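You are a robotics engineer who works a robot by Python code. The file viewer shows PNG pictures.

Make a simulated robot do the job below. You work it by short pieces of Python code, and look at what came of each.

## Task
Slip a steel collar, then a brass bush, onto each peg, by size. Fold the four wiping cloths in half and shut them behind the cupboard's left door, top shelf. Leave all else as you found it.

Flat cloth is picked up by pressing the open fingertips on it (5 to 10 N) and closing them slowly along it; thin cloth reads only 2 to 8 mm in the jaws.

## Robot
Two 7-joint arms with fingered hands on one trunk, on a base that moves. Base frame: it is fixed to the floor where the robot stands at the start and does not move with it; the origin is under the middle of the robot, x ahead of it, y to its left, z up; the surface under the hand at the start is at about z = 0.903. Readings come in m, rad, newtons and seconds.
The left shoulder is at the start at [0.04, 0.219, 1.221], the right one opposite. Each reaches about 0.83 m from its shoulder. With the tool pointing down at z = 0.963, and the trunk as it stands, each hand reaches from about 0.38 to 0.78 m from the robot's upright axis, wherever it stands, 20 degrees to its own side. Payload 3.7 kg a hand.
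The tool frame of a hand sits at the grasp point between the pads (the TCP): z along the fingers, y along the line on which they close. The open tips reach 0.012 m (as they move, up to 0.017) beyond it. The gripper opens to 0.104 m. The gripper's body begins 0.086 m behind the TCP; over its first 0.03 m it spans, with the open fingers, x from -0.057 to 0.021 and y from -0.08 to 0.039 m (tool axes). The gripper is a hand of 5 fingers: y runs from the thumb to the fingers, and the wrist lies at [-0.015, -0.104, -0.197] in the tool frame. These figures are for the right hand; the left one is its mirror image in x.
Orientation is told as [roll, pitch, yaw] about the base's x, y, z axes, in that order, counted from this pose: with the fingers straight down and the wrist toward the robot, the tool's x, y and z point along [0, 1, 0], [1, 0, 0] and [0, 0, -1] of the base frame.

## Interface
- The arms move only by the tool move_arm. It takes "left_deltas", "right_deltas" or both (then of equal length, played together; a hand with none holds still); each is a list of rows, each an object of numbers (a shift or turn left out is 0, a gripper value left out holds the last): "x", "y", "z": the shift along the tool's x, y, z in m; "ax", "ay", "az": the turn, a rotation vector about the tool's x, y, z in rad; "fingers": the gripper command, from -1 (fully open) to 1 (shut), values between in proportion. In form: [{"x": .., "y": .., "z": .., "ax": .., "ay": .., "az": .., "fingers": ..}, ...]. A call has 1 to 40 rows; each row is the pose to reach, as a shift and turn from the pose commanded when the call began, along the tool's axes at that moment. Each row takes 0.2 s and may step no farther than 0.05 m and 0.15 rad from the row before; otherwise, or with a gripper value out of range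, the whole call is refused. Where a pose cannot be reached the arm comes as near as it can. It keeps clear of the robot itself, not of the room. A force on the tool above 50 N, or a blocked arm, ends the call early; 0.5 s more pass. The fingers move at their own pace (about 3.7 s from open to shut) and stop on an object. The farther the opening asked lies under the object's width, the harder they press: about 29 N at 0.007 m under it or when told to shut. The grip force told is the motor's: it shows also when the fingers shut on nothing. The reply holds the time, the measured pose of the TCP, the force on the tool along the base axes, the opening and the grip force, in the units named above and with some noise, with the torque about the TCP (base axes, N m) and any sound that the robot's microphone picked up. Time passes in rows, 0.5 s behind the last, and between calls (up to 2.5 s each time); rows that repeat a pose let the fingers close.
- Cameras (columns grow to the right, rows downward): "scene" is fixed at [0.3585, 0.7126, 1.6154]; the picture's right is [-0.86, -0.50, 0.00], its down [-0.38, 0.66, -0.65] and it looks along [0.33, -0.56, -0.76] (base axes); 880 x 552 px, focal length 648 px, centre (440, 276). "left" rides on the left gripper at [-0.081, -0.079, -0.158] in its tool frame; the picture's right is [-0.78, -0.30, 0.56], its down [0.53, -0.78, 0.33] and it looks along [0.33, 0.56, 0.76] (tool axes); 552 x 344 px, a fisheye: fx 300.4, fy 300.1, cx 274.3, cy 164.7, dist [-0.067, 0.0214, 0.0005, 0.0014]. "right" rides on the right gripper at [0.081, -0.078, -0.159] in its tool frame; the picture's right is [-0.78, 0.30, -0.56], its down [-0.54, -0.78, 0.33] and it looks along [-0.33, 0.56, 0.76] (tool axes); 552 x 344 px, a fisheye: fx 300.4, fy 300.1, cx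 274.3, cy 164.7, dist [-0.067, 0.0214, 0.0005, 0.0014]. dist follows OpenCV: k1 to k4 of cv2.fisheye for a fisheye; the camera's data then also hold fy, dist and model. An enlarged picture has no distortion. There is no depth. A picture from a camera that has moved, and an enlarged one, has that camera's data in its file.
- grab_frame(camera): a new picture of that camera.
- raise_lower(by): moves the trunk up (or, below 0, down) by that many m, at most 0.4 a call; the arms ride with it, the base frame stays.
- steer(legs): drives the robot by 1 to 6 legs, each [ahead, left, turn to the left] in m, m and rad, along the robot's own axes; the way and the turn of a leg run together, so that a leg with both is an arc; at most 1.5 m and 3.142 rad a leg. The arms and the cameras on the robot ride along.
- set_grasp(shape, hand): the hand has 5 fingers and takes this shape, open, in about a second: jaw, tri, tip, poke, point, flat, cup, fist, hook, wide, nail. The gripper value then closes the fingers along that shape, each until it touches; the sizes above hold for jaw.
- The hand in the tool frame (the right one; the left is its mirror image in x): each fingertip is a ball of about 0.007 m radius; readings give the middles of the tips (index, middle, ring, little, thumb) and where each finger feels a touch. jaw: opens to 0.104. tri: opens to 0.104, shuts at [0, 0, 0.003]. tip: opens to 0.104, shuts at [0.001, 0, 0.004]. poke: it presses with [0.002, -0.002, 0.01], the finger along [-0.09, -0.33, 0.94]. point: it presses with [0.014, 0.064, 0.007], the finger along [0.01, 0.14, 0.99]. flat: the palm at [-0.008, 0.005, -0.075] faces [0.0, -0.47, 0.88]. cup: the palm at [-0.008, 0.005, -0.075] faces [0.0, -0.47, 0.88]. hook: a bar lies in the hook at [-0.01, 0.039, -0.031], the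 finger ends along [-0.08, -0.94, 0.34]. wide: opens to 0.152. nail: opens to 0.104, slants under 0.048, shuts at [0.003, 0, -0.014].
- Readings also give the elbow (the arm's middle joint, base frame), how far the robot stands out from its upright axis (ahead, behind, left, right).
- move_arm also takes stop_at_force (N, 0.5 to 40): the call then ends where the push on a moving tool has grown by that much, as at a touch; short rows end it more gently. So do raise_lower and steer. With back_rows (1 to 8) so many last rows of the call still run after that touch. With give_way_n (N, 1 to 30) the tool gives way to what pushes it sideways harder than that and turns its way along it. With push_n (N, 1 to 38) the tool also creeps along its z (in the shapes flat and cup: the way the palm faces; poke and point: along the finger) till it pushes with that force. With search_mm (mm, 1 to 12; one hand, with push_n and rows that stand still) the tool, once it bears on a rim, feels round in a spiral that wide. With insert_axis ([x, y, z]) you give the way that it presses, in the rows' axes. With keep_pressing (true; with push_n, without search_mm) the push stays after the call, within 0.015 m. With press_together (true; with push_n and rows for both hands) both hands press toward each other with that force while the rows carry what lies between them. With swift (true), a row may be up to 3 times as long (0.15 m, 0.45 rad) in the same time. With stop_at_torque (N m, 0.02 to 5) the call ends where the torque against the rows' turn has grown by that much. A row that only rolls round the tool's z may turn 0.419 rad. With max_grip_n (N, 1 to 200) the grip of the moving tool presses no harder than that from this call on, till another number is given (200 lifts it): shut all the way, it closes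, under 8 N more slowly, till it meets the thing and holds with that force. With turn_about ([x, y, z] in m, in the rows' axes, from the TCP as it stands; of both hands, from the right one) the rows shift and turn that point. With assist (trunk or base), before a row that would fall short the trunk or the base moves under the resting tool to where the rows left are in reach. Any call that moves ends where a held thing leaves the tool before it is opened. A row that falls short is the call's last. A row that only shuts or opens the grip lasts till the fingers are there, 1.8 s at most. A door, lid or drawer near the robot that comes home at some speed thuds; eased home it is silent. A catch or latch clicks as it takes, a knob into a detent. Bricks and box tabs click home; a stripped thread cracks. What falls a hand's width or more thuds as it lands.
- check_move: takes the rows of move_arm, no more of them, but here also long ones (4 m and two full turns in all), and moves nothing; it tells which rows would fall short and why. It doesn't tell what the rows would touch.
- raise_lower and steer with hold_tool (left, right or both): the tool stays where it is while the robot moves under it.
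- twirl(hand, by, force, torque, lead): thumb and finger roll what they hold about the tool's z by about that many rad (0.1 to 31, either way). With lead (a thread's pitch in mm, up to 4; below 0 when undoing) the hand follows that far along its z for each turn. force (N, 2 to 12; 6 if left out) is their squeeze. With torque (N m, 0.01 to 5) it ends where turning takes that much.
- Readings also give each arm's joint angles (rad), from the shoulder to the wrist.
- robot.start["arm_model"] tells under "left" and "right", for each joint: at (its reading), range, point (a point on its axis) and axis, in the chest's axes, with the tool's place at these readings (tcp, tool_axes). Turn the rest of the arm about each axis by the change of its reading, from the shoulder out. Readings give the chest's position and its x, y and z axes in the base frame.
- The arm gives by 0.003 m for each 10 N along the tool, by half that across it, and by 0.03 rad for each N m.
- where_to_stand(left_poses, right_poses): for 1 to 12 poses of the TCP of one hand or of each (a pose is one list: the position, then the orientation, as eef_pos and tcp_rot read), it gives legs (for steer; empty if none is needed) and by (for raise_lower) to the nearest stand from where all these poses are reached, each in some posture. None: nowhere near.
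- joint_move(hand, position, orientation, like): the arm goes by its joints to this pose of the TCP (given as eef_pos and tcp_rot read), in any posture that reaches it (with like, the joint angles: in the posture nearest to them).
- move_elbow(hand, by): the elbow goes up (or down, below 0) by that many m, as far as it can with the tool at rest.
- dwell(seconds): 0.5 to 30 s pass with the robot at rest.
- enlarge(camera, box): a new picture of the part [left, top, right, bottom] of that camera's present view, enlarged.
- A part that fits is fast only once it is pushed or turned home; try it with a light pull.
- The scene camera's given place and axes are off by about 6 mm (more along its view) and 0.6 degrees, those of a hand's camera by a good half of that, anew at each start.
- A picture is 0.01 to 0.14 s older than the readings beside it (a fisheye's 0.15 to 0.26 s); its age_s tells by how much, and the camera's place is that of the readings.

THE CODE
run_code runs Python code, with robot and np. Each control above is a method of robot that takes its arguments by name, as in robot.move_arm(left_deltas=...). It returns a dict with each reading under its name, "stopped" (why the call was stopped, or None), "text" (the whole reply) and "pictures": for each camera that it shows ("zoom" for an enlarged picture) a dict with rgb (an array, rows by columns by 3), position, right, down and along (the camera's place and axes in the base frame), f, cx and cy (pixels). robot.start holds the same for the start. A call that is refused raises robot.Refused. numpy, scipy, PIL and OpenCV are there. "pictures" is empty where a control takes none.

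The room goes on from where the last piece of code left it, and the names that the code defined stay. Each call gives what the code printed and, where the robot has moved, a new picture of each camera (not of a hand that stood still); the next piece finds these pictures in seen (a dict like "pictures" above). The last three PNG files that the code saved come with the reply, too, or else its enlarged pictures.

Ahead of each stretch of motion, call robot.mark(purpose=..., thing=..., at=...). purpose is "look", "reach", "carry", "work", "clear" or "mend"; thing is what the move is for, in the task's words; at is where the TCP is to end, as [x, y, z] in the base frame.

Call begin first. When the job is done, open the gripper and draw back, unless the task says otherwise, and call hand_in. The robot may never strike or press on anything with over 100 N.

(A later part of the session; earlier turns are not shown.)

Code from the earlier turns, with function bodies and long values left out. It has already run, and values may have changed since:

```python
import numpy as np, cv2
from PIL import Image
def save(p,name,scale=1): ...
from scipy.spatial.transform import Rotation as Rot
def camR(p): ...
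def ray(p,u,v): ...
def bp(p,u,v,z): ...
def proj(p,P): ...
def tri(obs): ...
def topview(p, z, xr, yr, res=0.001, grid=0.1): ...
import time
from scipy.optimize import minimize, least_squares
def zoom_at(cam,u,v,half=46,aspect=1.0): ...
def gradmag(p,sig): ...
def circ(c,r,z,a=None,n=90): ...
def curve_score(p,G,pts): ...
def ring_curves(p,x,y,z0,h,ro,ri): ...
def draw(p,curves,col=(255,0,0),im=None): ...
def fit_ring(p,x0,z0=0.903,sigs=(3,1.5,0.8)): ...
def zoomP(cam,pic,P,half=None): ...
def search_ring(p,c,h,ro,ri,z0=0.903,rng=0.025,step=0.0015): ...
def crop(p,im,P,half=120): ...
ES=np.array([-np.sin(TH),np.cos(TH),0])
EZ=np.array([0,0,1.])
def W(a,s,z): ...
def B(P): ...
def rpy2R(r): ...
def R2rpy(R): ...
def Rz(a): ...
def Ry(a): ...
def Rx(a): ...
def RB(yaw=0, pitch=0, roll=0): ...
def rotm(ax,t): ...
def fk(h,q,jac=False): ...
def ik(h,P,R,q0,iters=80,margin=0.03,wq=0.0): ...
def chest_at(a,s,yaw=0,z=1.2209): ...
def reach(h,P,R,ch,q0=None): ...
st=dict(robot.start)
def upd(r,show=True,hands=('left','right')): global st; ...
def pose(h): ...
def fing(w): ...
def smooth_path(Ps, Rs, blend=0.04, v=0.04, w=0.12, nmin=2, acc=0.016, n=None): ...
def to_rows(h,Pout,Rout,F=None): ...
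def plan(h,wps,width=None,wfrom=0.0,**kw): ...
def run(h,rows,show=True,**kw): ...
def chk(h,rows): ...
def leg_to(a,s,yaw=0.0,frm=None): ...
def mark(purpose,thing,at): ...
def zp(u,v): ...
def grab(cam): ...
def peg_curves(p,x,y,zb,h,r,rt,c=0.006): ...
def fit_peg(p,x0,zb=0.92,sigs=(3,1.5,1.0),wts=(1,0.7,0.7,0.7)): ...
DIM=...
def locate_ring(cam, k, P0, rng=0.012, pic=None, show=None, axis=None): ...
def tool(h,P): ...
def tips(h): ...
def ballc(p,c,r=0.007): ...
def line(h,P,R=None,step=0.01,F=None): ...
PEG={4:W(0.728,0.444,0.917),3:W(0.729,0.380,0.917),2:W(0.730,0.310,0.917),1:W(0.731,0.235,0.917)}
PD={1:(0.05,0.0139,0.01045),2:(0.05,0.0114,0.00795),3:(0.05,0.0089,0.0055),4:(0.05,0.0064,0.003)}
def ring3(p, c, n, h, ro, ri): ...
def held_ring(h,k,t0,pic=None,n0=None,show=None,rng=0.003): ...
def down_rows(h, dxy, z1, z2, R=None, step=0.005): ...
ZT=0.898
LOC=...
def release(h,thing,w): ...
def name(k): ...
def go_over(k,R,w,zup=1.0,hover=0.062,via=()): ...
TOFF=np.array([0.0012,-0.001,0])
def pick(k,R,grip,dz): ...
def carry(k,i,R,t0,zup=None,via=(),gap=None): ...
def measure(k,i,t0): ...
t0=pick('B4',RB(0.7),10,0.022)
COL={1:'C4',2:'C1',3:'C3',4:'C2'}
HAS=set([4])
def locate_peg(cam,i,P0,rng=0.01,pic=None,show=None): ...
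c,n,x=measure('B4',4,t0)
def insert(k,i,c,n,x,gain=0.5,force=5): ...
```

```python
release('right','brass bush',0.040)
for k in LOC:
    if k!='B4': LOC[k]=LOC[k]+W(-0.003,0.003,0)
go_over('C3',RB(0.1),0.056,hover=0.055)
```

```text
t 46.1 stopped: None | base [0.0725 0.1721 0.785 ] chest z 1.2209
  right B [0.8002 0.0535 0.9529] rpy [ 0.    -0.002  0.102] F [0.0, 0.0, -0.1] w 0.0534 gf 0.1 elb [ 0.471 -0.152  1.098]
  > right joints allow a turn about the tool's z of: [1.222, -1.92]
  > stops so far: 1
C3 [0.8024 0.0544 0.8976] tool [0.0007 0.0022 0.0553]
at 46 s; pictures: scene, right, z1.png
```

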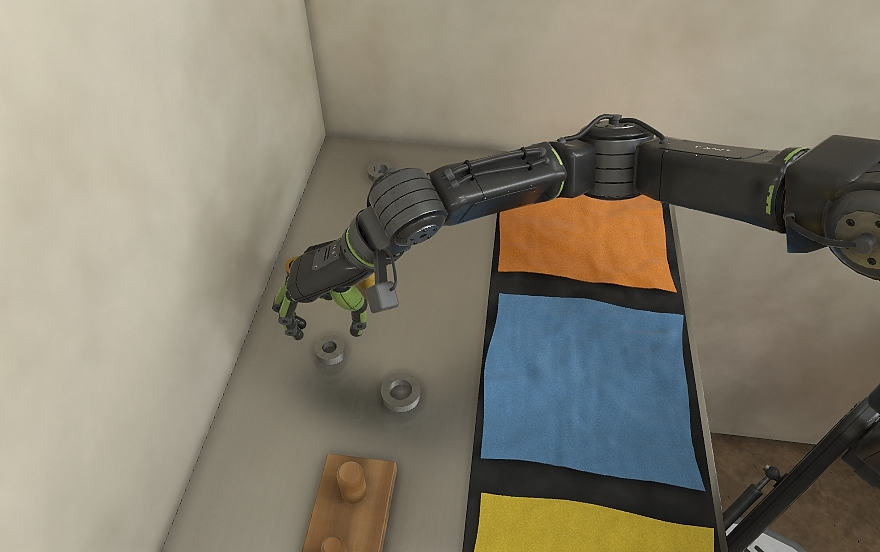

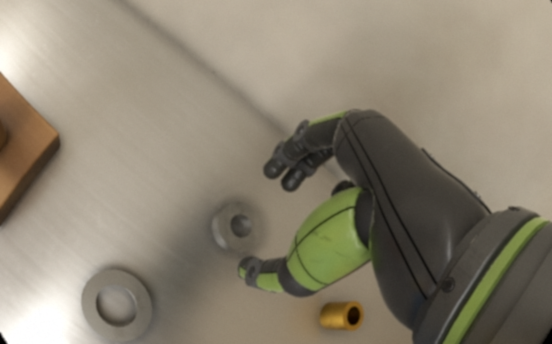

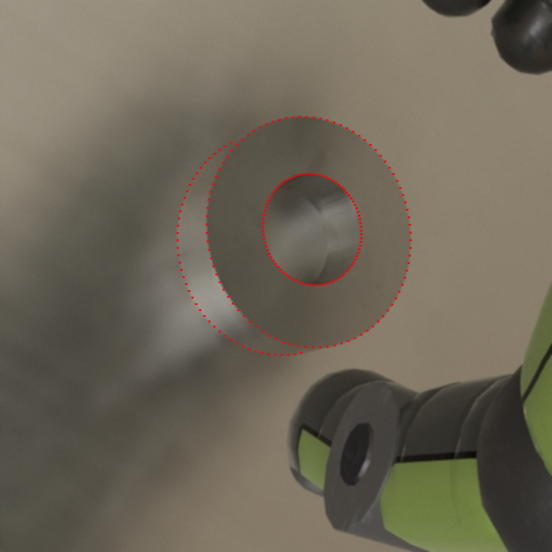

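```python
t0=pick('C3',RB(0.1),13,0.0125);t0=np.array([0.001,-0.001,0.0135])
c,n,x=carry('C3',3,RB(0.3),t0)
```

```text
t 49.5 stopped: None | base [0.0725 0.1721 0.785 ] chest z 1.2207
  right B [0.8023 0.0534 0.9106] rpy [ 0.    -0.002  0.102] F [0.0, 0.0, 0.9] w 0.0312 gf 9.4 elb [ 0.465 -0.148  1.083]
  > right_touch: [[0.0068, 0.0158, 0.0041], [-0.009, 0.0168, 0.0038], -, -, [-0.0005, -0.022, 0.0032]]
  > right joints allow a turn about the tool's z of: [2.094, -1.745]
  > stops so far: 1
t 53.4 stopped: None | base [0.0725 0.1721 0.785 ] chest z 1.2206
  right B [0.7286 0.3852 1.025 ] rpy [0.005 0.006 0.3  ] F [0.1, 0.1, -1.0] w 0.0304 gf 13.5 elb [0.539 0.094 1.089]
  > right_touch: [[0.0074, 0.016, 0.0042], [-0.0071, 0.0172, 0.0046], -, -, [-0.0024, -0.0202, 0.0029]]
  > right joints allow a turn about the tool's z of: [1.571, -1.92]
  > stops so far: 1
ring [0.7279 0.3845 1.0114] [-0.0005 -0.0008  0.0136] axis [ 0.0365 -0.021   0.9991]
peg [0.7276 0.3825 0.9196] was [0.7253 0.3853 0.9193] diff [-0.0003 -0.002  -0.0918]
at 53 s; pictures: scene, right, z1.png
```

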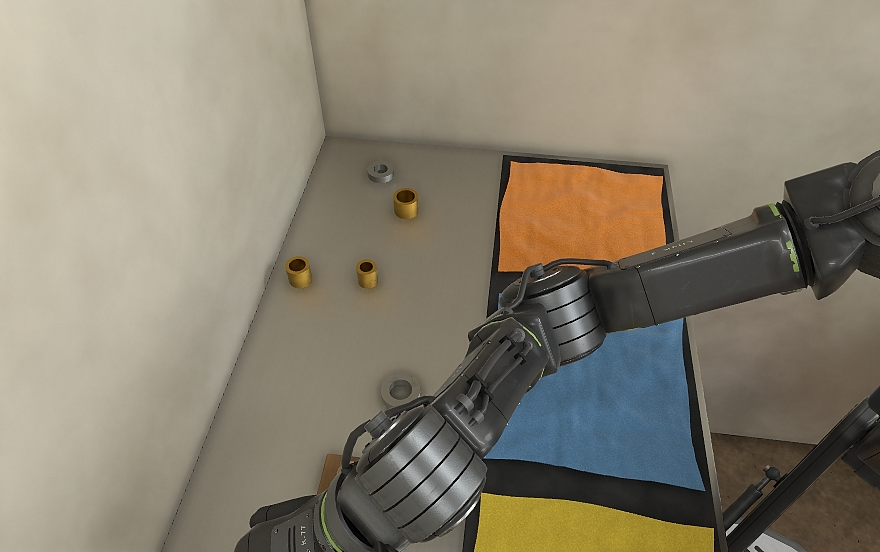

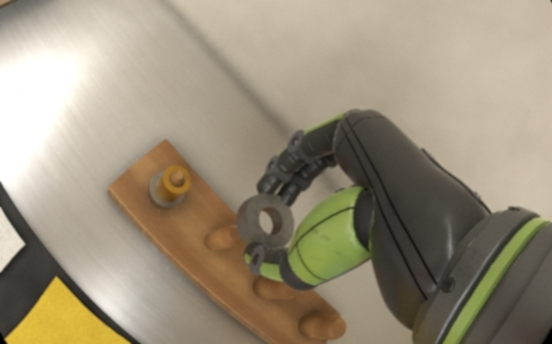

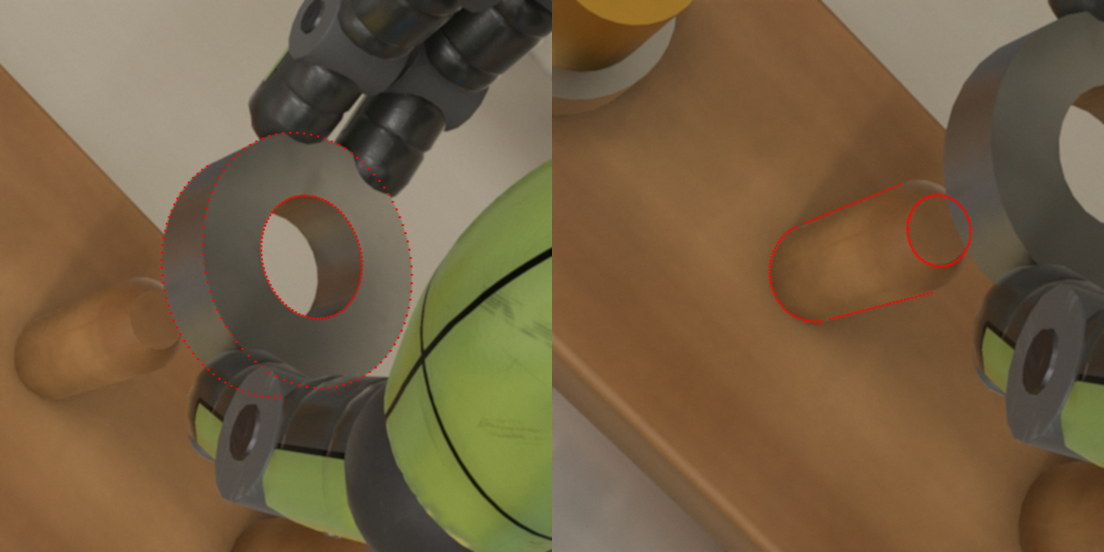

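```python
left=insert('C3',3,c,n,x,gain=0.6)
if left<0.003:
    release('right','steel collar',0.052)
    go_over('B3',RB(0.0),0.048,hover=0.07)
```

```text
t 58.2 stopped: stopped in row 20 (right hand): the force on the tool changed by as much as was asked; the commanded pose now lies on the row's line, as far along as the tool got | base [0.0725 0.1721 0.783 ] chest z 1.2206
  right B [0.7289 0.3827 0.933 ] rpy [-0.019 -0.012  0.298] F [-0.8, 1.0, 0.3] w 0.03 gf 12.5 elb [0.52  0.078 1.049]
  > right_touch: [[0.0064, 0.0157, 0.0033], [-0.0079, 0.0158, 0.0028], -, -, [-0.0009, -0.022, 0.0042]]
  > right joints allow a turn about the tool's z of: [1.396, -1.745]
  > stops so far: 1
  > stopped in row 20 (right hand): the force on the tool changed by as much as was asked; the commanded pose now lies on the row's line, as far along as the tool got
above the seat by -0.2 mm
t 64.2 stopped: None | base [0.0725 0.1721 0.785 ] chest z 1.2207
  right B [ 0.775  -0.072   0.9668] rpy [ 0.003  0.005 -0.002] F [0.1, 0.1, -0.1] w 0.048 gf 0.0 elb [ 0.412 -0.18   1.063]
  > right joints allow a turn about the tool's z of: [2.618, -1.571]
  > stops so far: 1
B3 [ 0.7799 -0.0707  0.8988] tool [0.0011 0.0052 0.068 ]
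at 64 s; pictures: scene, right, z2.png, z1.png
```

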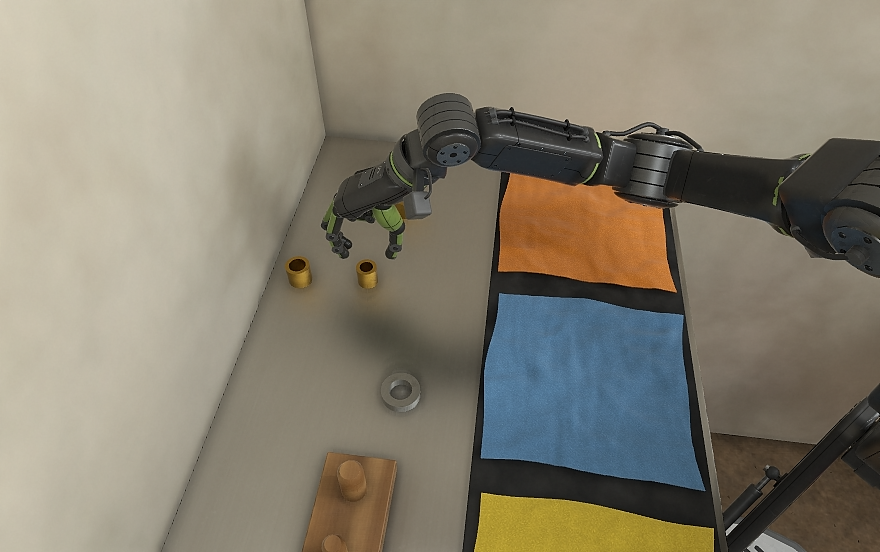

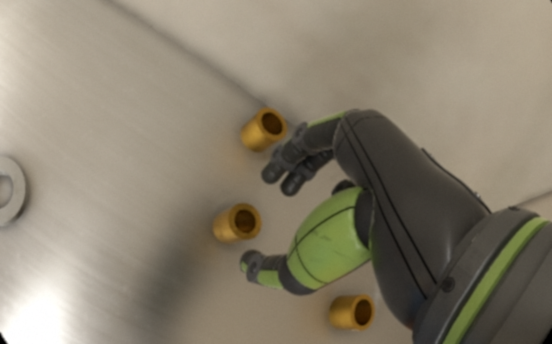

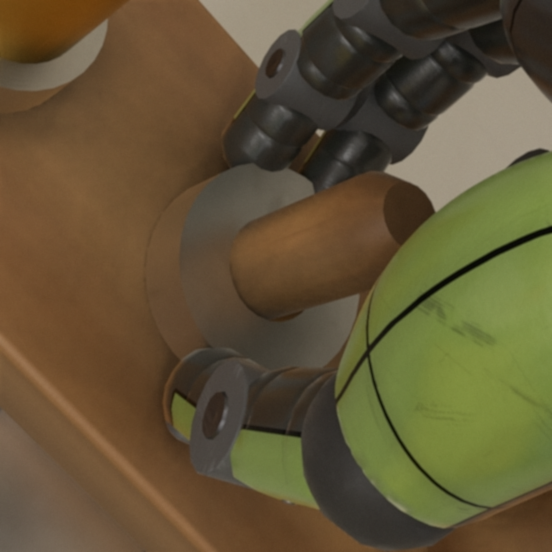

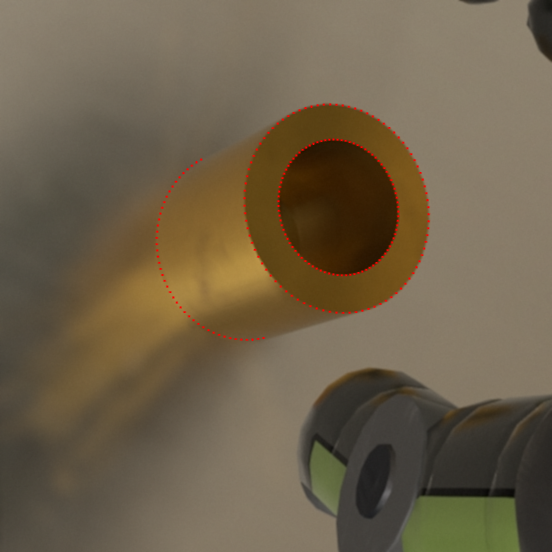

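```python
pic=grab('right');RW=pic
for k in ('B2','B1'):
    xx,p,im=locate_ring('right',k,LOC[k]+W(0.004,0.001,0),pic=pic);print(k,B(xx));LOC[k]=xx
ZWall=zoom_at('right',200,70,70);save(ZWall,'z2.png')
ZH2=zoom_at('scene',395,190,100);save(ZH2,'z3.png');poseH2=pose('right');tipsH2=tips('right')
t0=pick('B3',RB(0.0),11,0.022)
c,n,x=carry('B3',3,RB(0.3),t0)
```

```text
B2 [ 0.8771 -0.0606  0.8968]
B1 [ 0.7506 -0.2232  0.8981]
t 67.6 stopped: None | base [0.0725 0.1721 0.785 ] chest z 1.2209
  right B [ 0.7812 -0.0722  0.9215] rpy [-0.002 -0.004 -0.002] F [-0.2, -0.1, 0.3] w 0.0199 gf 11.2 elb [ 0.404 -0.177  1.052]
  > right_touch: [[0.0068, 0.0096, 0.0039], [-0.0071, 0.0113, 0.0051], -, -, [-0.0009, -0.0157, 0.0032]]
  > right joints allow a turn about the tool's z of: [2.443, -1.571]
  > stops so far: 1
t 69.7 stopped: stopped in row 8 (right hand): the held thing left the tool; the commanded pose is now the measured one | base [0.0725 0.1721 0.783 ] chest z 1.2208
  right B [0.7659 0.0656 1.0267] rpy [ 0.    -0.007  0.092] F [0.0, -0.1, -0.1] w 0.0 gf 5.4 elb [ 0.474 -0.17   1.142]
  > right joints allow a turn about the tool's z of: [0.349, -2.094]
  > stops so far: 1
  > stopped in row 8 (right hand): the held thing left the tool; the commanded pose is now the measured one
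ring [0.7708 0.0583 0.9983] [-0.0077  0.004   0.0284] axis [-0.1337  0.0598  0.9892]
peg [0.7211 0.3798 0.9196] was [0.7276 0.3825 0.9196] diff [-0.0497  0.3215 -0.0787]
at 71 s; pictures: scene, right, z2.png, z3.png, z1.png
```

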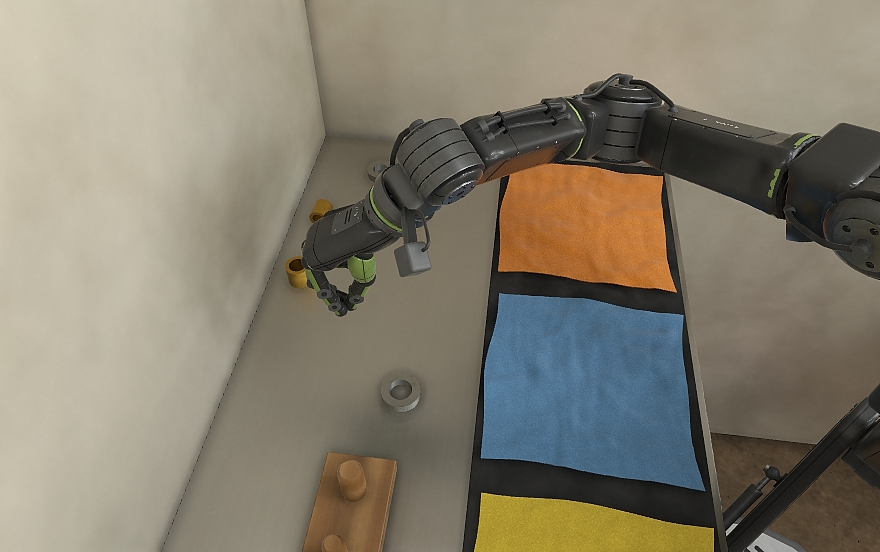

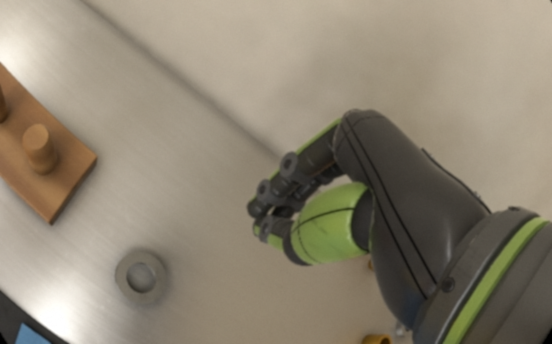

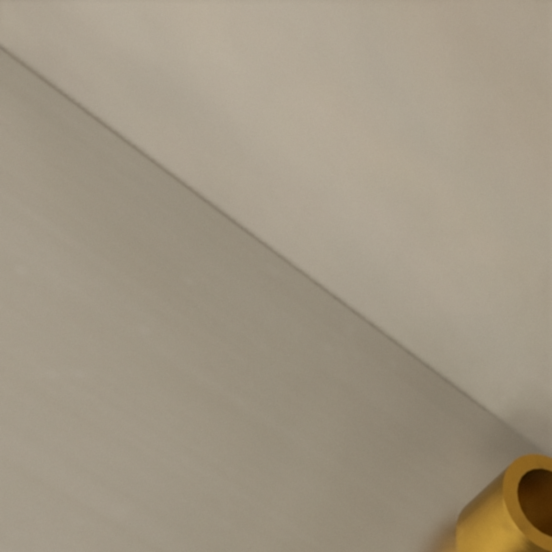

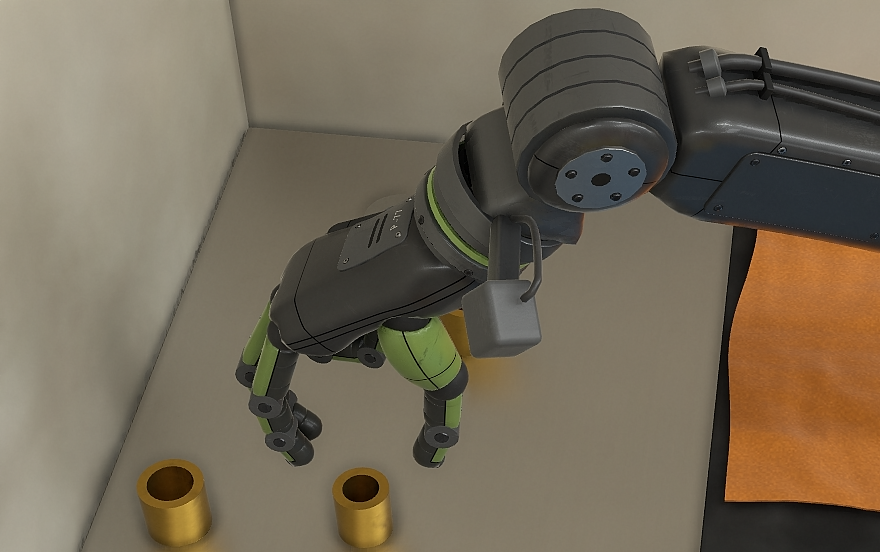

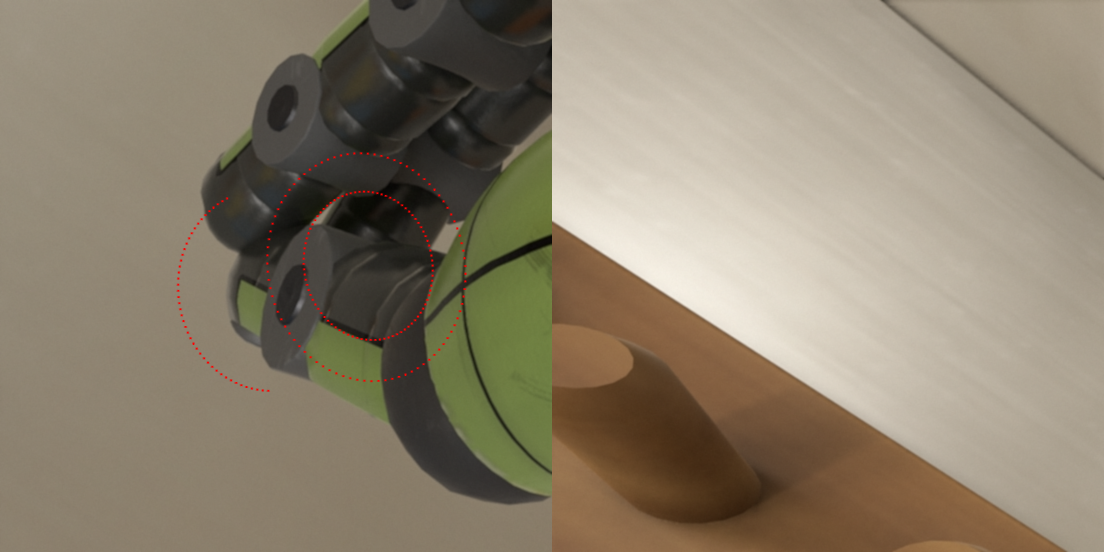

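```python
print(st['text'])
S3=grab('scene')
ZB=zoom_at('scene',321,209,46);save(ZB,'z1.png')
ZB2=zoom_at('scene',340,230,100);save(ZB2,'z2.png')
time.sleep(1)
ZB3=zoom_at('scene',321,209,46);print(np.abs(ZB3['rgb'].astype(int)-ZB['rgb']).mean())
```

```text
clock: 69.7
left_eef_pos: [-0.1553, 0.686, 1.1287]
left_tcp_rot: [-0.005, 0.002, 1.187]
left_force: [0.0, 0.1, -0.5]
left_torque: [0.01, -0.03, -0.01]
left_grip_width: 0.1037
left_gripper_force: 0.2
left_shape: jaw
left_fingertips: [[-0.0064, 0.0588, 0.0035], [0.0106, 0.0594, 0.0045], [0.0283, 0.0599, 0.0002], [0.0431, 0.057, -0.0194], [-0.0009, -0.0597, 0.0015]]
left_joint angles: [0.785, 1.293, -0.258, 2.227, 1.286, -1.651, 0.709]
left_elbow: [-0.4389, 0.4961, 1.17]
right_eef_pos: [0.6817, 0.3553, 1.0267]
right_tcp_rot: [0.0, -0.007, 0.487]
right_force: [0.0, -0.1, -0.1]
right_torque: [0.02, -0.01, 0.01]
right_grip_width: 0.0
right_gripper_force: 5.4
right_shape: tri
right_fingertips: [[0.0082, 0.0038, 0.0044], [-0.0088, 0.0027, 0.004], [-0.0242, -0.0061, -0.055], [-0.0364, -0.0081, -0.0615], [-0.0002, -0.0078, 0.0032]]
right_joint angles: [-0.197, 1.299, 0.45, 1.82, 0.895, -1.407, 0.791]
right_elbow: [0.5029, 0.025, 1.142]
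right joints allow a turn about the tool's z of: [0.349, -2.094]
trunk travel left (down, up): [-0.458, 0.013]
robot x, y, heading: [0.0007, 0.1867, 1.178]
stands out: [0.48, 0.3, 0.6, 0.63]
chest position: [0.0003, 0.188, 1.2208]
chest axes: [[0.3819, 0.9242, -0.0009], [-0.9242, 0.3819, 0.0005], [0.0008, 0.0006, 1.0]]
stops so far: 1
stopped in row 8 (right hand): the held thing left the tool; the commanded pose is now the measured one
0.6798638559508124
at 72 s; pictures: z1.png, z2.png
```

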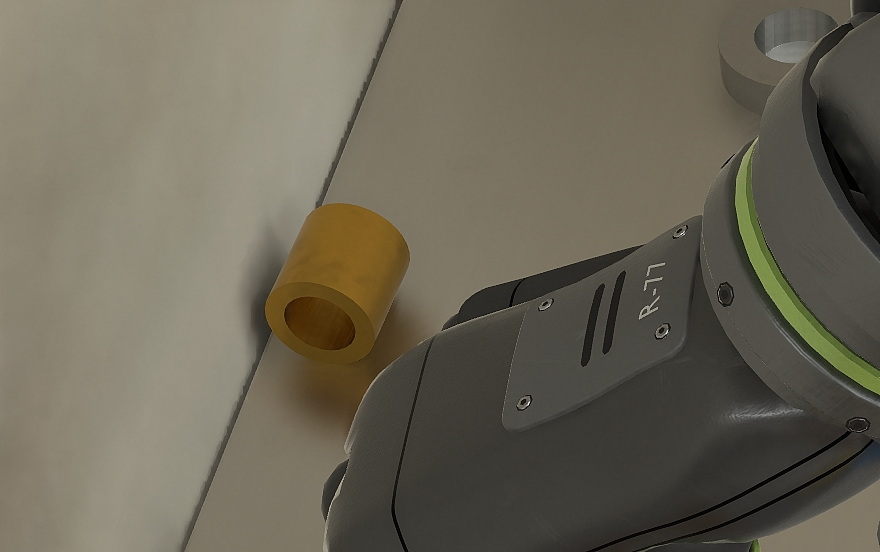

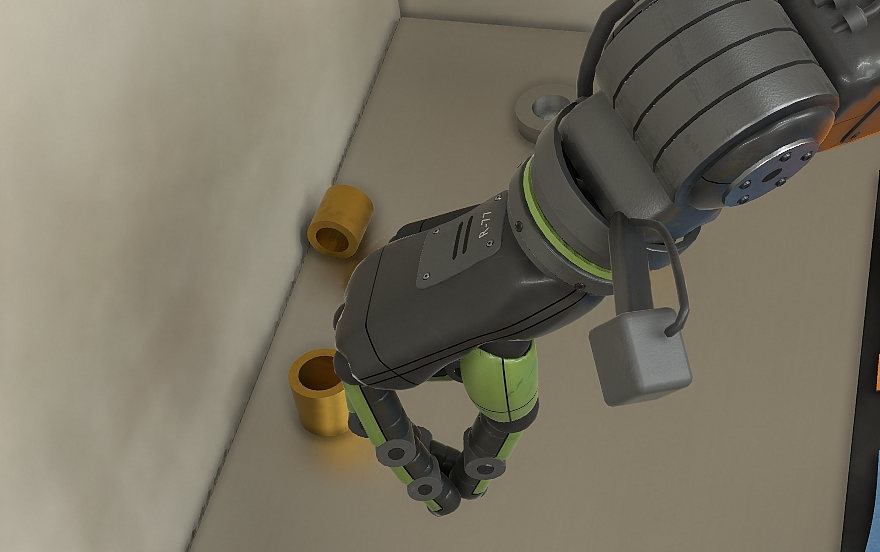

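```python
def go_direct(k,R,w,hover=0.06,n=None,via=()):
    h='right';C=LOC[k]
    mark('reach',name(k),C+[0,0,0.013 if k[0]=='C' else 0.024])
    rows=plan(h,list(via)+[(C+[0,0,hover],R)],width=w,n=n);t=robot.check_move(right_deltas=rows)['text'].split('\n')[0]
    assert t.startswith('every row'),t
    run(h,rows)
    x,p,im=locate_ring(h,k,C,rng=0.008,show='z1.png');print(k,B(x),'tool',tool(h,x));LOC[k]=x
LOC['C4']=W(0.700,0.103,ZT)
go_direct('C4',RB(0.15),0.066,hover=0.055,n=11)
```

```text
t 75.4 stopped: None | base [0.0725 0.1721 0.785 ] chest z 1.2208
  right B [0.6995 0.1026 0.9533] rpy [-0.     0.003  0.144] F [0.2, 0.0, -0.3] w 0.0671 gf 0.1 elb [ 0.446 -0.173  1.095]
  > right joints allow a turn about the tool's z of: [2.094, -3.665]
  > stops so far: 1
C4 [0.6992 0.1013 0.8957] tool [-0.0013 -0.0003  0.0576]
at 75 s; pictures: scene, right, z1.png
```

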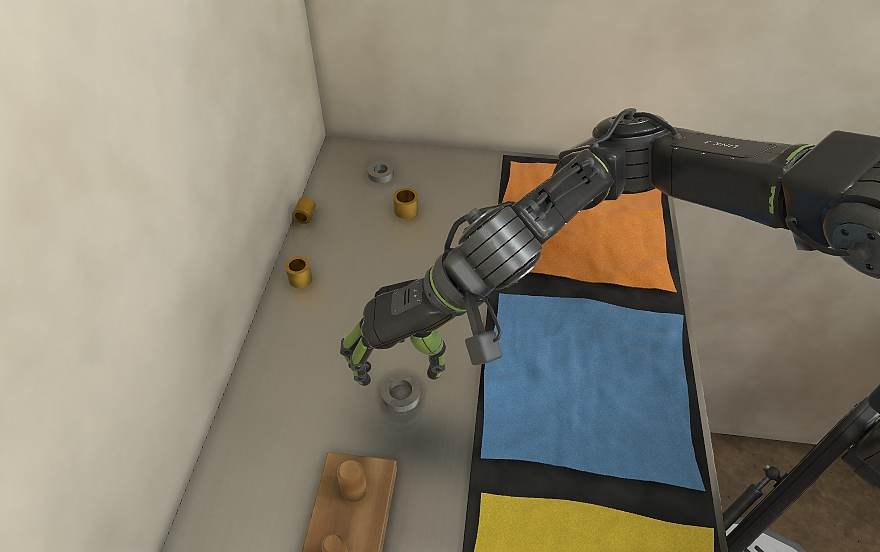

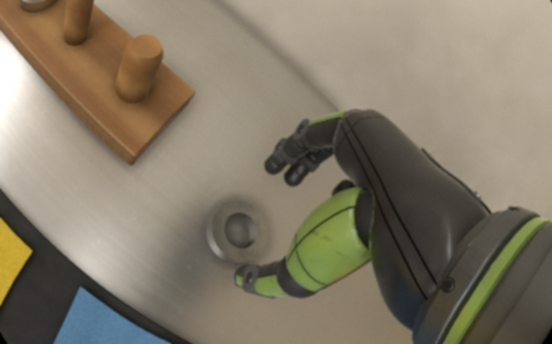

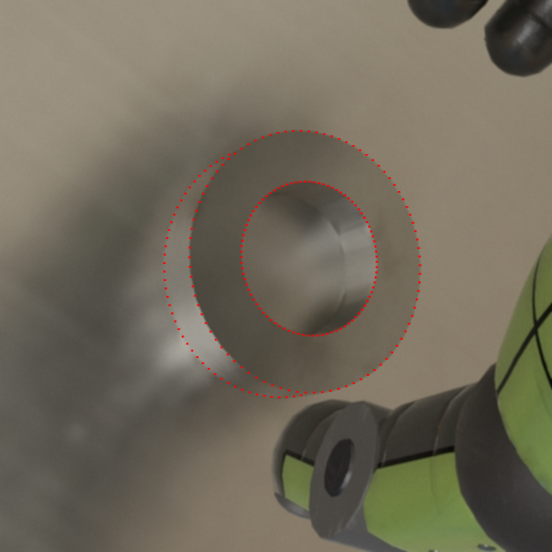

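```python
def pick(k,R,dz,under=0.013,touch=False):
    h='right';C=LOC[k];P,R0=pose(h);T=C-R@TOFF+[0,0,dz]
    if touch:
        r=run(h,down_rows(h,T-P,C[2]+DIM[k][0]+0.016,T[2]-0.003,R),show=False,stop_at_force=3);print('down to',pose(h)[0][2]-C[2],r['stopped'])
        up=-0.0005 if r['stopped'] else 0
    else:
        rows=plan(h,[(np.r_[T[:2],max(C[2]+DIM[k][0]+0.016,T[2]+0.01)],R),(T,R)],v=0.02,acc=0.008,blend=0.008)
        r=run(h,rows,show=False);up=0
        if r['stopped']: upd(r);raise Exception('stop')
    f=fing(2*DIM[k][1]-under)
    r=run(h,[dict(z=up,fingers=f)]*(4 if up else 2),max_grip_n=200);print(st['right_fingertips'])
    return tool(h,C)
t0=pick('C4',RB(0.15),0.012,under=0.012,touch=True)
```

```text
down to 0.014412816959714525 stopped in row 10 (right hand): the force on the tool changed by as much as was asked; the commanded pose now lies on the row's line, as far along as the tool got
t 80.0 stopped: None | base [0.0725 0.1721 0.785 ] chest z 1.2207
  right B [0.7008 0.1005 0.9103] rpy [ 0.002 -0.003  0.153] F [0.0, -0.2, 0.2] w 0.0406 gf 12.1 elb [ 0.436 -0.174  1.08 ]
  > right_touch: [[0.0078, 0.021, 0.0037], [-0.0074, 0.0192, 0.0043], -, -, [-0.0004, -0.0254, 0.0035]]
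  > right joints allow a turn about the tool's z of: [2.094, -3.665]
  > stops so far: 1
[[0.0084, 0.0263, 0.003], [-0.0093, 0.0256, 0.0041], [-0.0255, -0.0058, -0.0639], [-0.0362, -0.0057, -0.0687], [0.0, -0.0308, 0.0036]]
at 80 s; pictures: scene, right
```

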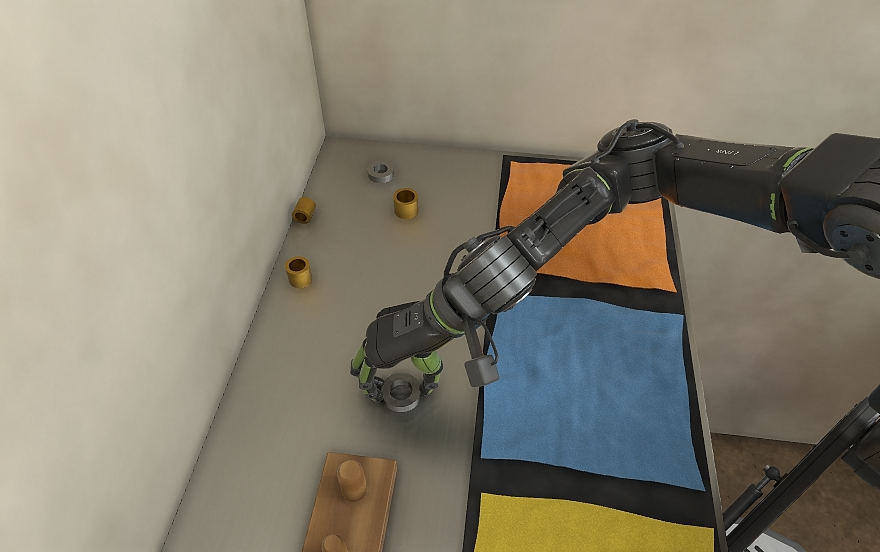

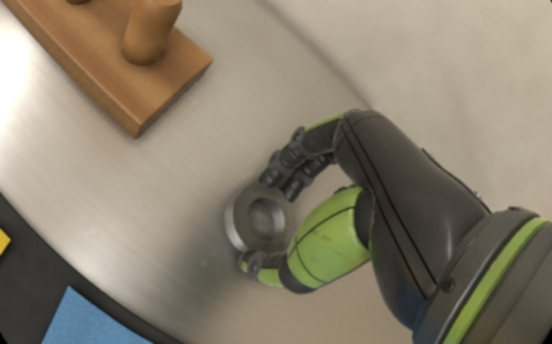

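```python
def carry(k,i,R,t0,zup=None,via=(),gap=None,width=None,v=0.032):
    h='right';P,R0=pose(h);hh,ro,ri=DIM[k]
    if gap is None: gap=(ro+PD[i][2])/0.65+0.004
    T=PEG[i]+[0,0,0.05+gap]-R@t0
    mark('carry',name(k),PEG[i]+[0,0,0 if k[0]=='C' else 0.012]-R@t0)
    zup=T[2] if zup is None else zup
    rows=plan(h,[(np.r_[P[:2],zup],R0)]+list(via)+[(T,R)],blend=0.05,v=v,acc=0.008,width=width);t=robot.check_move(right_deltas=rows)['text'].split('\n')[0]
    assert t.startswith('every row'),t
    r=run(h,rows)
    assert not r['stopped']
    return measure(k,i,t0)
t0=np.array([0.0005,-0.001,0.0135])
PEG[1]=W(0.729,0.2365,0.919);PEG[2]=W(0.728,0.312,0.919)
c,n,x=carry('C4',1,RB(0.25),t0,width=0.0335)
```

```text
t 83.2 stopped: None | base [0.0725 0.1721 0.785 ] chest z 1.221
  right B [0.7297 0.2366 1.0396] rpy [-0.003  0.     0.253] F [0.1, -0.2, -1.2] w 0.0371 gf 15.3 elb [ 0.528 -0.056  1.348]
  > right_touch: [[0.0076, 0.0211, 0.0037], [-0.0074, 0.0206, 0.0049], -, -, [0.0007, -0.0247, 0.0024]]
  > right joints allow a turn about the tool's z of: [1.745, -2.094]
  > stops so far: 1
ring [0.7277 0.2392 1.0251] [ 0.0031 -0.0014  0.0145] axis [0.0126 0.0177 0.9998]
peg [0.7267 0.2337 0.9201] was [0.729  0.2365 0.919 ] diff [-0.0009 -0.0055 -0.105 ]
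at 83 s; pictures: scene, right, z1.png
```

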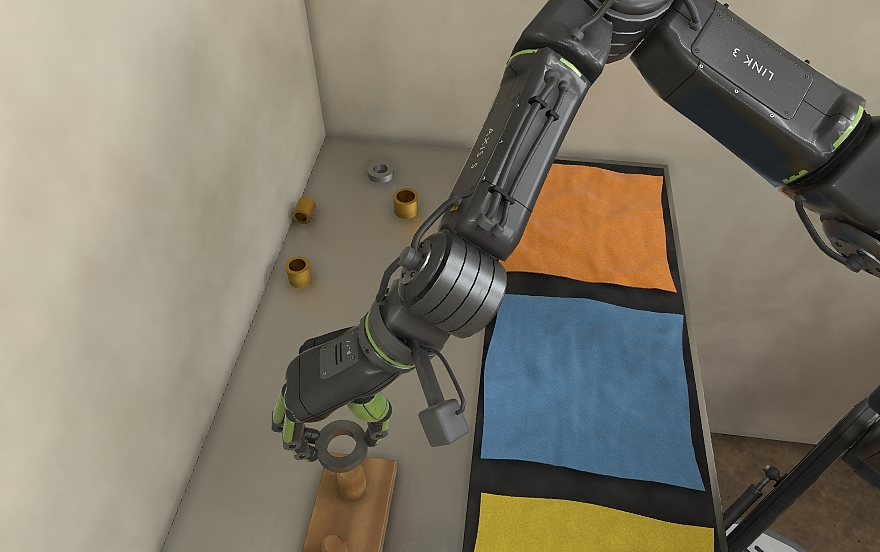

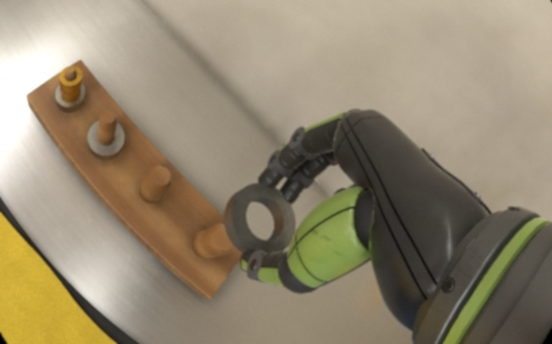

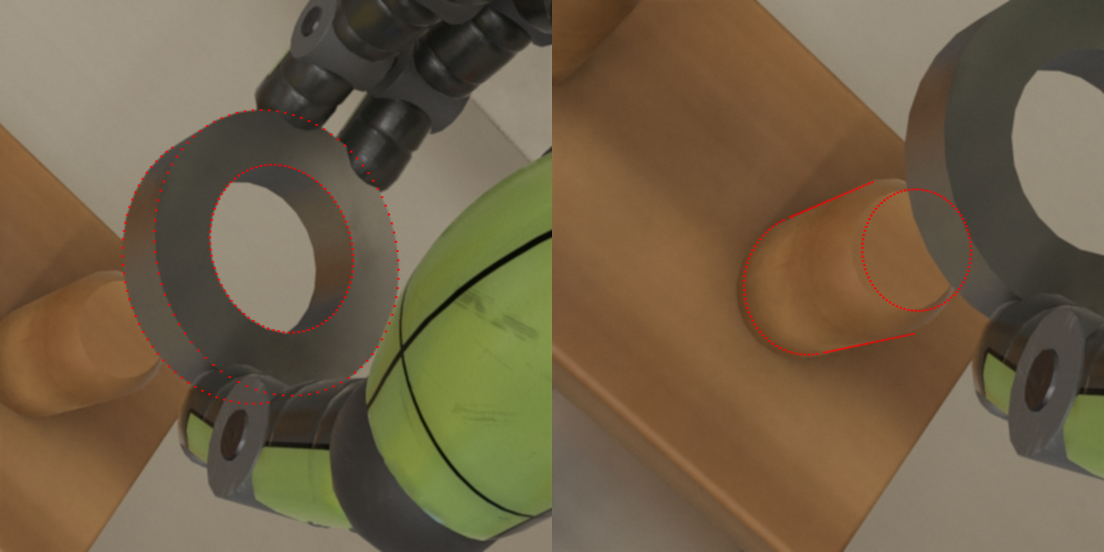

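```python
left=insert('C4',1,c,n,x+W(-0.0003,0.0006,0),gain=0.4)
print(st['right_joint angles'])
if left<0.003:
    release('right','steel collar',0.062)
    go_over('B1',RB(-0.2),0.056,hover=0.07)
    print(st['right_joint angles'])
```

```text
t 88.2 stopped: None | base [0.0725 0.1721 0.785 ] chest z 1.221
  right B [0.7291 0.2316 0.9321] rpy [ 0.003 -0.009  0.25 ] F [0.3, -0.1, -1.3] w 0.0371 gf 14.8 elb [ 0.551 -0.032  1.306]
  > right_touch: [[0.0081, 0.0222, 0.0041], [-0.0072, 0.0198, 0.0044], -, -, [0.0008, -0.0253, 0.0026]]
  > right joints allow a turn about the tool's z of: [1.222, -0.524]
  > stops so far: 1
above the seat by -2.5 mm
[-0.967, 2.128, 0.415, 1.801, 0.906, -0.766, 1.674]
t 94.3 stopped: None | base [0.0725 0.1721 0.785 ] chest z 1.2213
  right B [ 0.7512 -0.2226  0.9681] rpy [ 0.     0.004 -0.194] F [-0.1, -0.1, -0.2] w 0.0546 gf 0.1 elb [ 0.372 -0.201  1.06 ]
  > right joints allow a turn about the tool's z of: [1.92, -1.396]
  > stops so far: 1
B1 [ 0.7524 -0.2223  0.8992] tool [0.0005 0.0014 0.0689]
[-0.546, 0.888, 1.222, 1.497, 0.782, -1.354, 0.18]
at 94 s; pictures: scene, right, z2.png, z1.png
```

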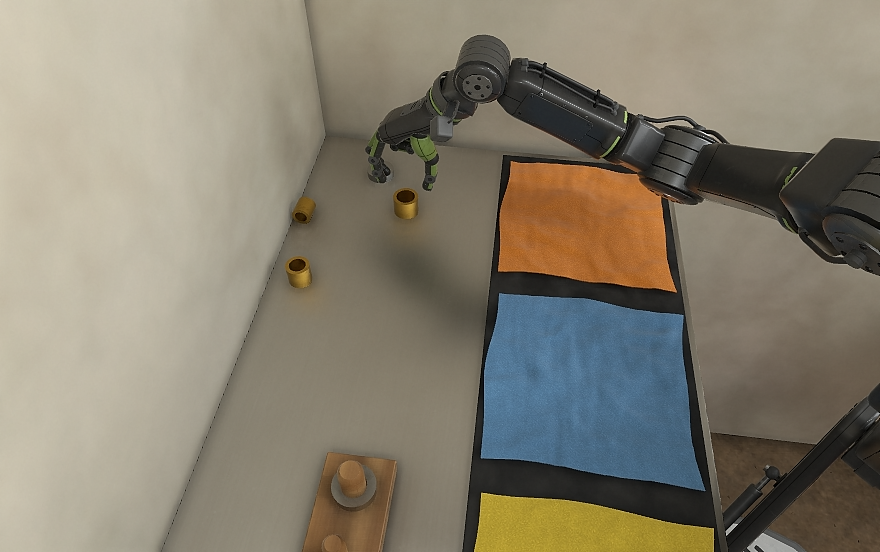

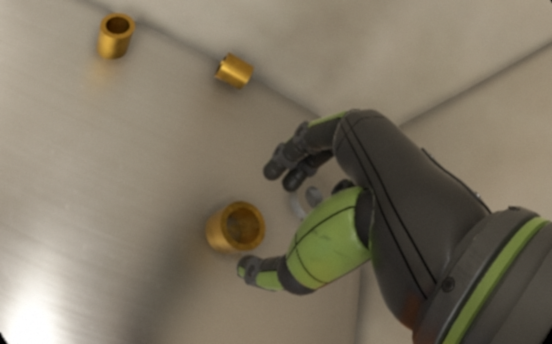

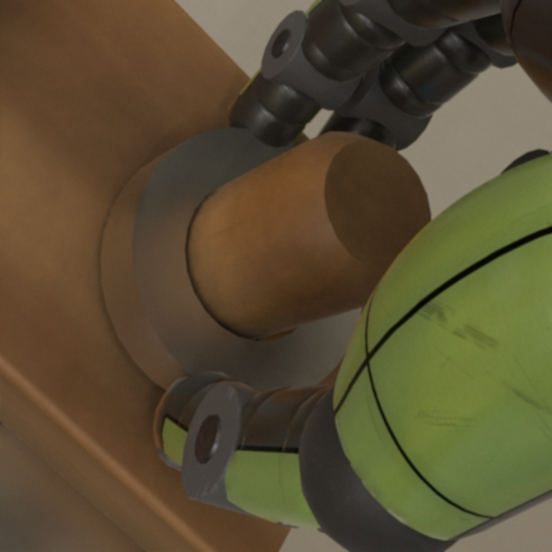

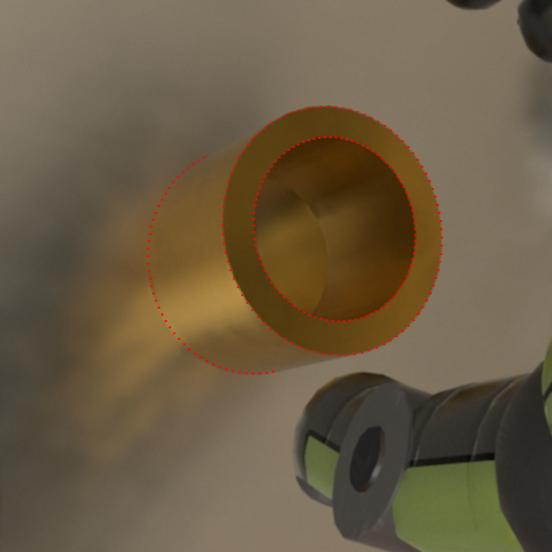

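```python
pic=grab('right');RW2=pic
ZB3r=zoom_at('right',234,70,36);save(ZB3r,'z2.png')
ZB3s=zoom_at('scene',304,210,46);save(ZB3s,'z3.png')
xx,p,im=locate_ring('right','B2',LOC['B2'],pic=pic);print('B2',B(xx))
def carry(k,i,R,t0,side=0.04,gap=0.014,via=(),width=None,v=0.032,zup=None):
    h='right';P,R0=pose(h);hh,ro,ri=DIM[k]
    T=PEG[i]+[0,0,0.05+gap]-R@t0-ES*side
    mark('carry',name(k),PEG[i]+[0,0,0 if k[0]=='C' else 0.012]-R@t0)
    zup=P[2]+0.05 if zup is None else zup
    mid=[(np.r_[W(B(T)[0]+0.01,0.12,0)[:2],T[2]],R)] if not via else list(via)
    rows=plan(h,[(np.r_[P[:2],zup],R0)]+mid+[(T,R)],blend=0.04,v=v,acc=0.008,width=width);t=robot.check_move(right_deltas=rows)['text'].split('\n')[0]
    assert t.startswith('every row'),t
    r=run(h,rows)
    assert not r['stopped']
    return measure(k,i,t0)
t0=pick('B1',RB(-0.2),0.022,under=0.015)
```

```text
B2 [ 0.8786 -0.0596  0.8986]
t 97.3 stopped: None | base [0.0725 0.1721 0.785 ] chest z 1.2209
  right B [ 0.7531 -0.2248  0.9204] rpy [ 0.002  0.004 -0.205] F [0.0, -0.2, -0.3] w 0.0277 gf 20.4 elb [ 0.364 -0.195  1.046]
  > right_touch: [[0.0091, 0.0191, 0.0039], [-0.0073, 0.0197, 0.0037], -, -, [0.0012, -0.0184, 0.0033]]
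  > right joints allow a turn about the tool's z of: [2.269, -1.222]
  > stops so far: 1
[[0.0095, 0.0231, 0.0035], [-0.0089, 0.0227, 0.0029], [-0.025, -0.0053, -0.0626], [-0.036, -0.0072, -0.0688], [-0.0003, -0.022, 0.003]]
at 97 s; pictures: scene, right, z2.png, z3.png
```

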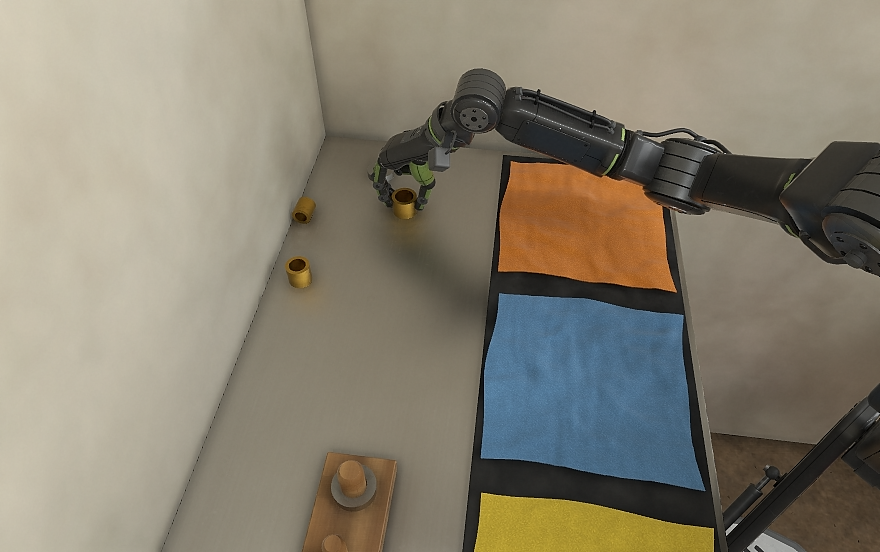

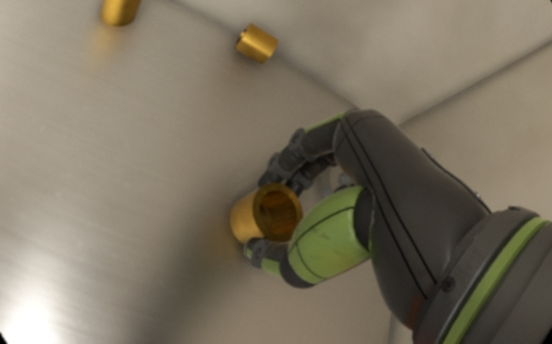

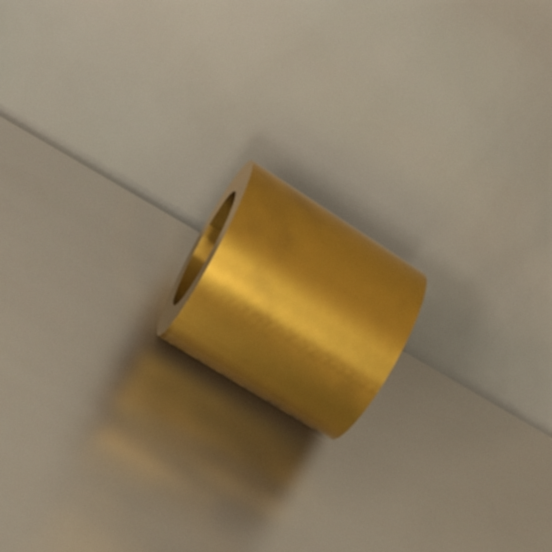

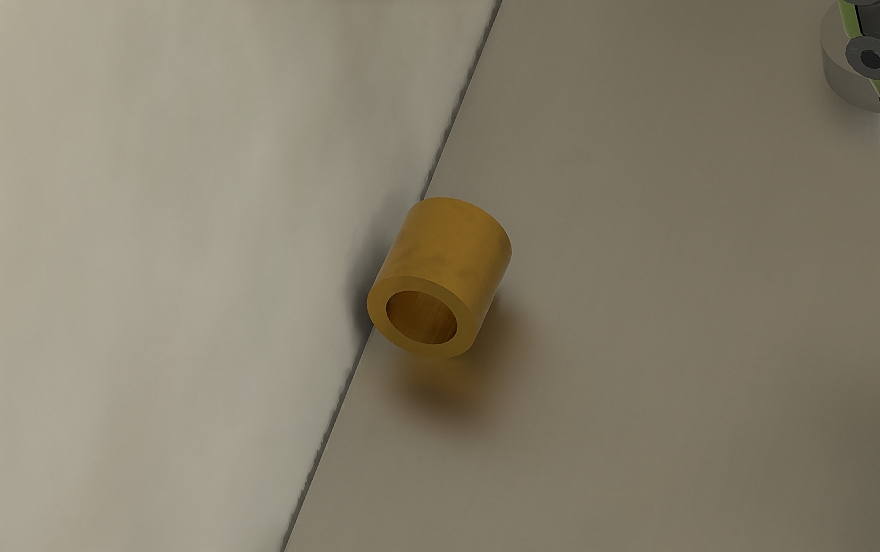

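```python
t0=np.array([0.0012,0.0015,0.022])
PEG[1]=W(0.729,0.2345,0.919)
c,n,x=carry('B1',1,RB(0.25),t0)
```

```text
t 102.1 stopped: None | base [0.0725 0.1721 0.785 ] chest z 1.2205
  right B [0.7274 0.1931 1.0037] rpy [-0.002 -0.005  0.252] F [0.0, -0.2, -1.5] w 0.0296 gf 24.7 elb [ 0.513 -0.103  1.112]
  > right_touch: [[0.0079, 0.0188, 0.0036], [-0.0066, 0.0182, 0.0033], -, -, [0.0, -0.018, 0.0027]]
  > right joints allow a turn about the tool's z of: [2.443, -3.316]
  > stops so far: 1
ring [0.7283 0.1949 0.9821] [0.0016 0.0012 0.0216] axis [ 0.0017 -0.0012  1.    ]
peg [0.7259 0.2348 0.9174] was [0.729  0.2345 0.919 ] diff [-0.0024  0.0399 -0.0647]
at 102 s; pictures: scene, right, z1.png
```

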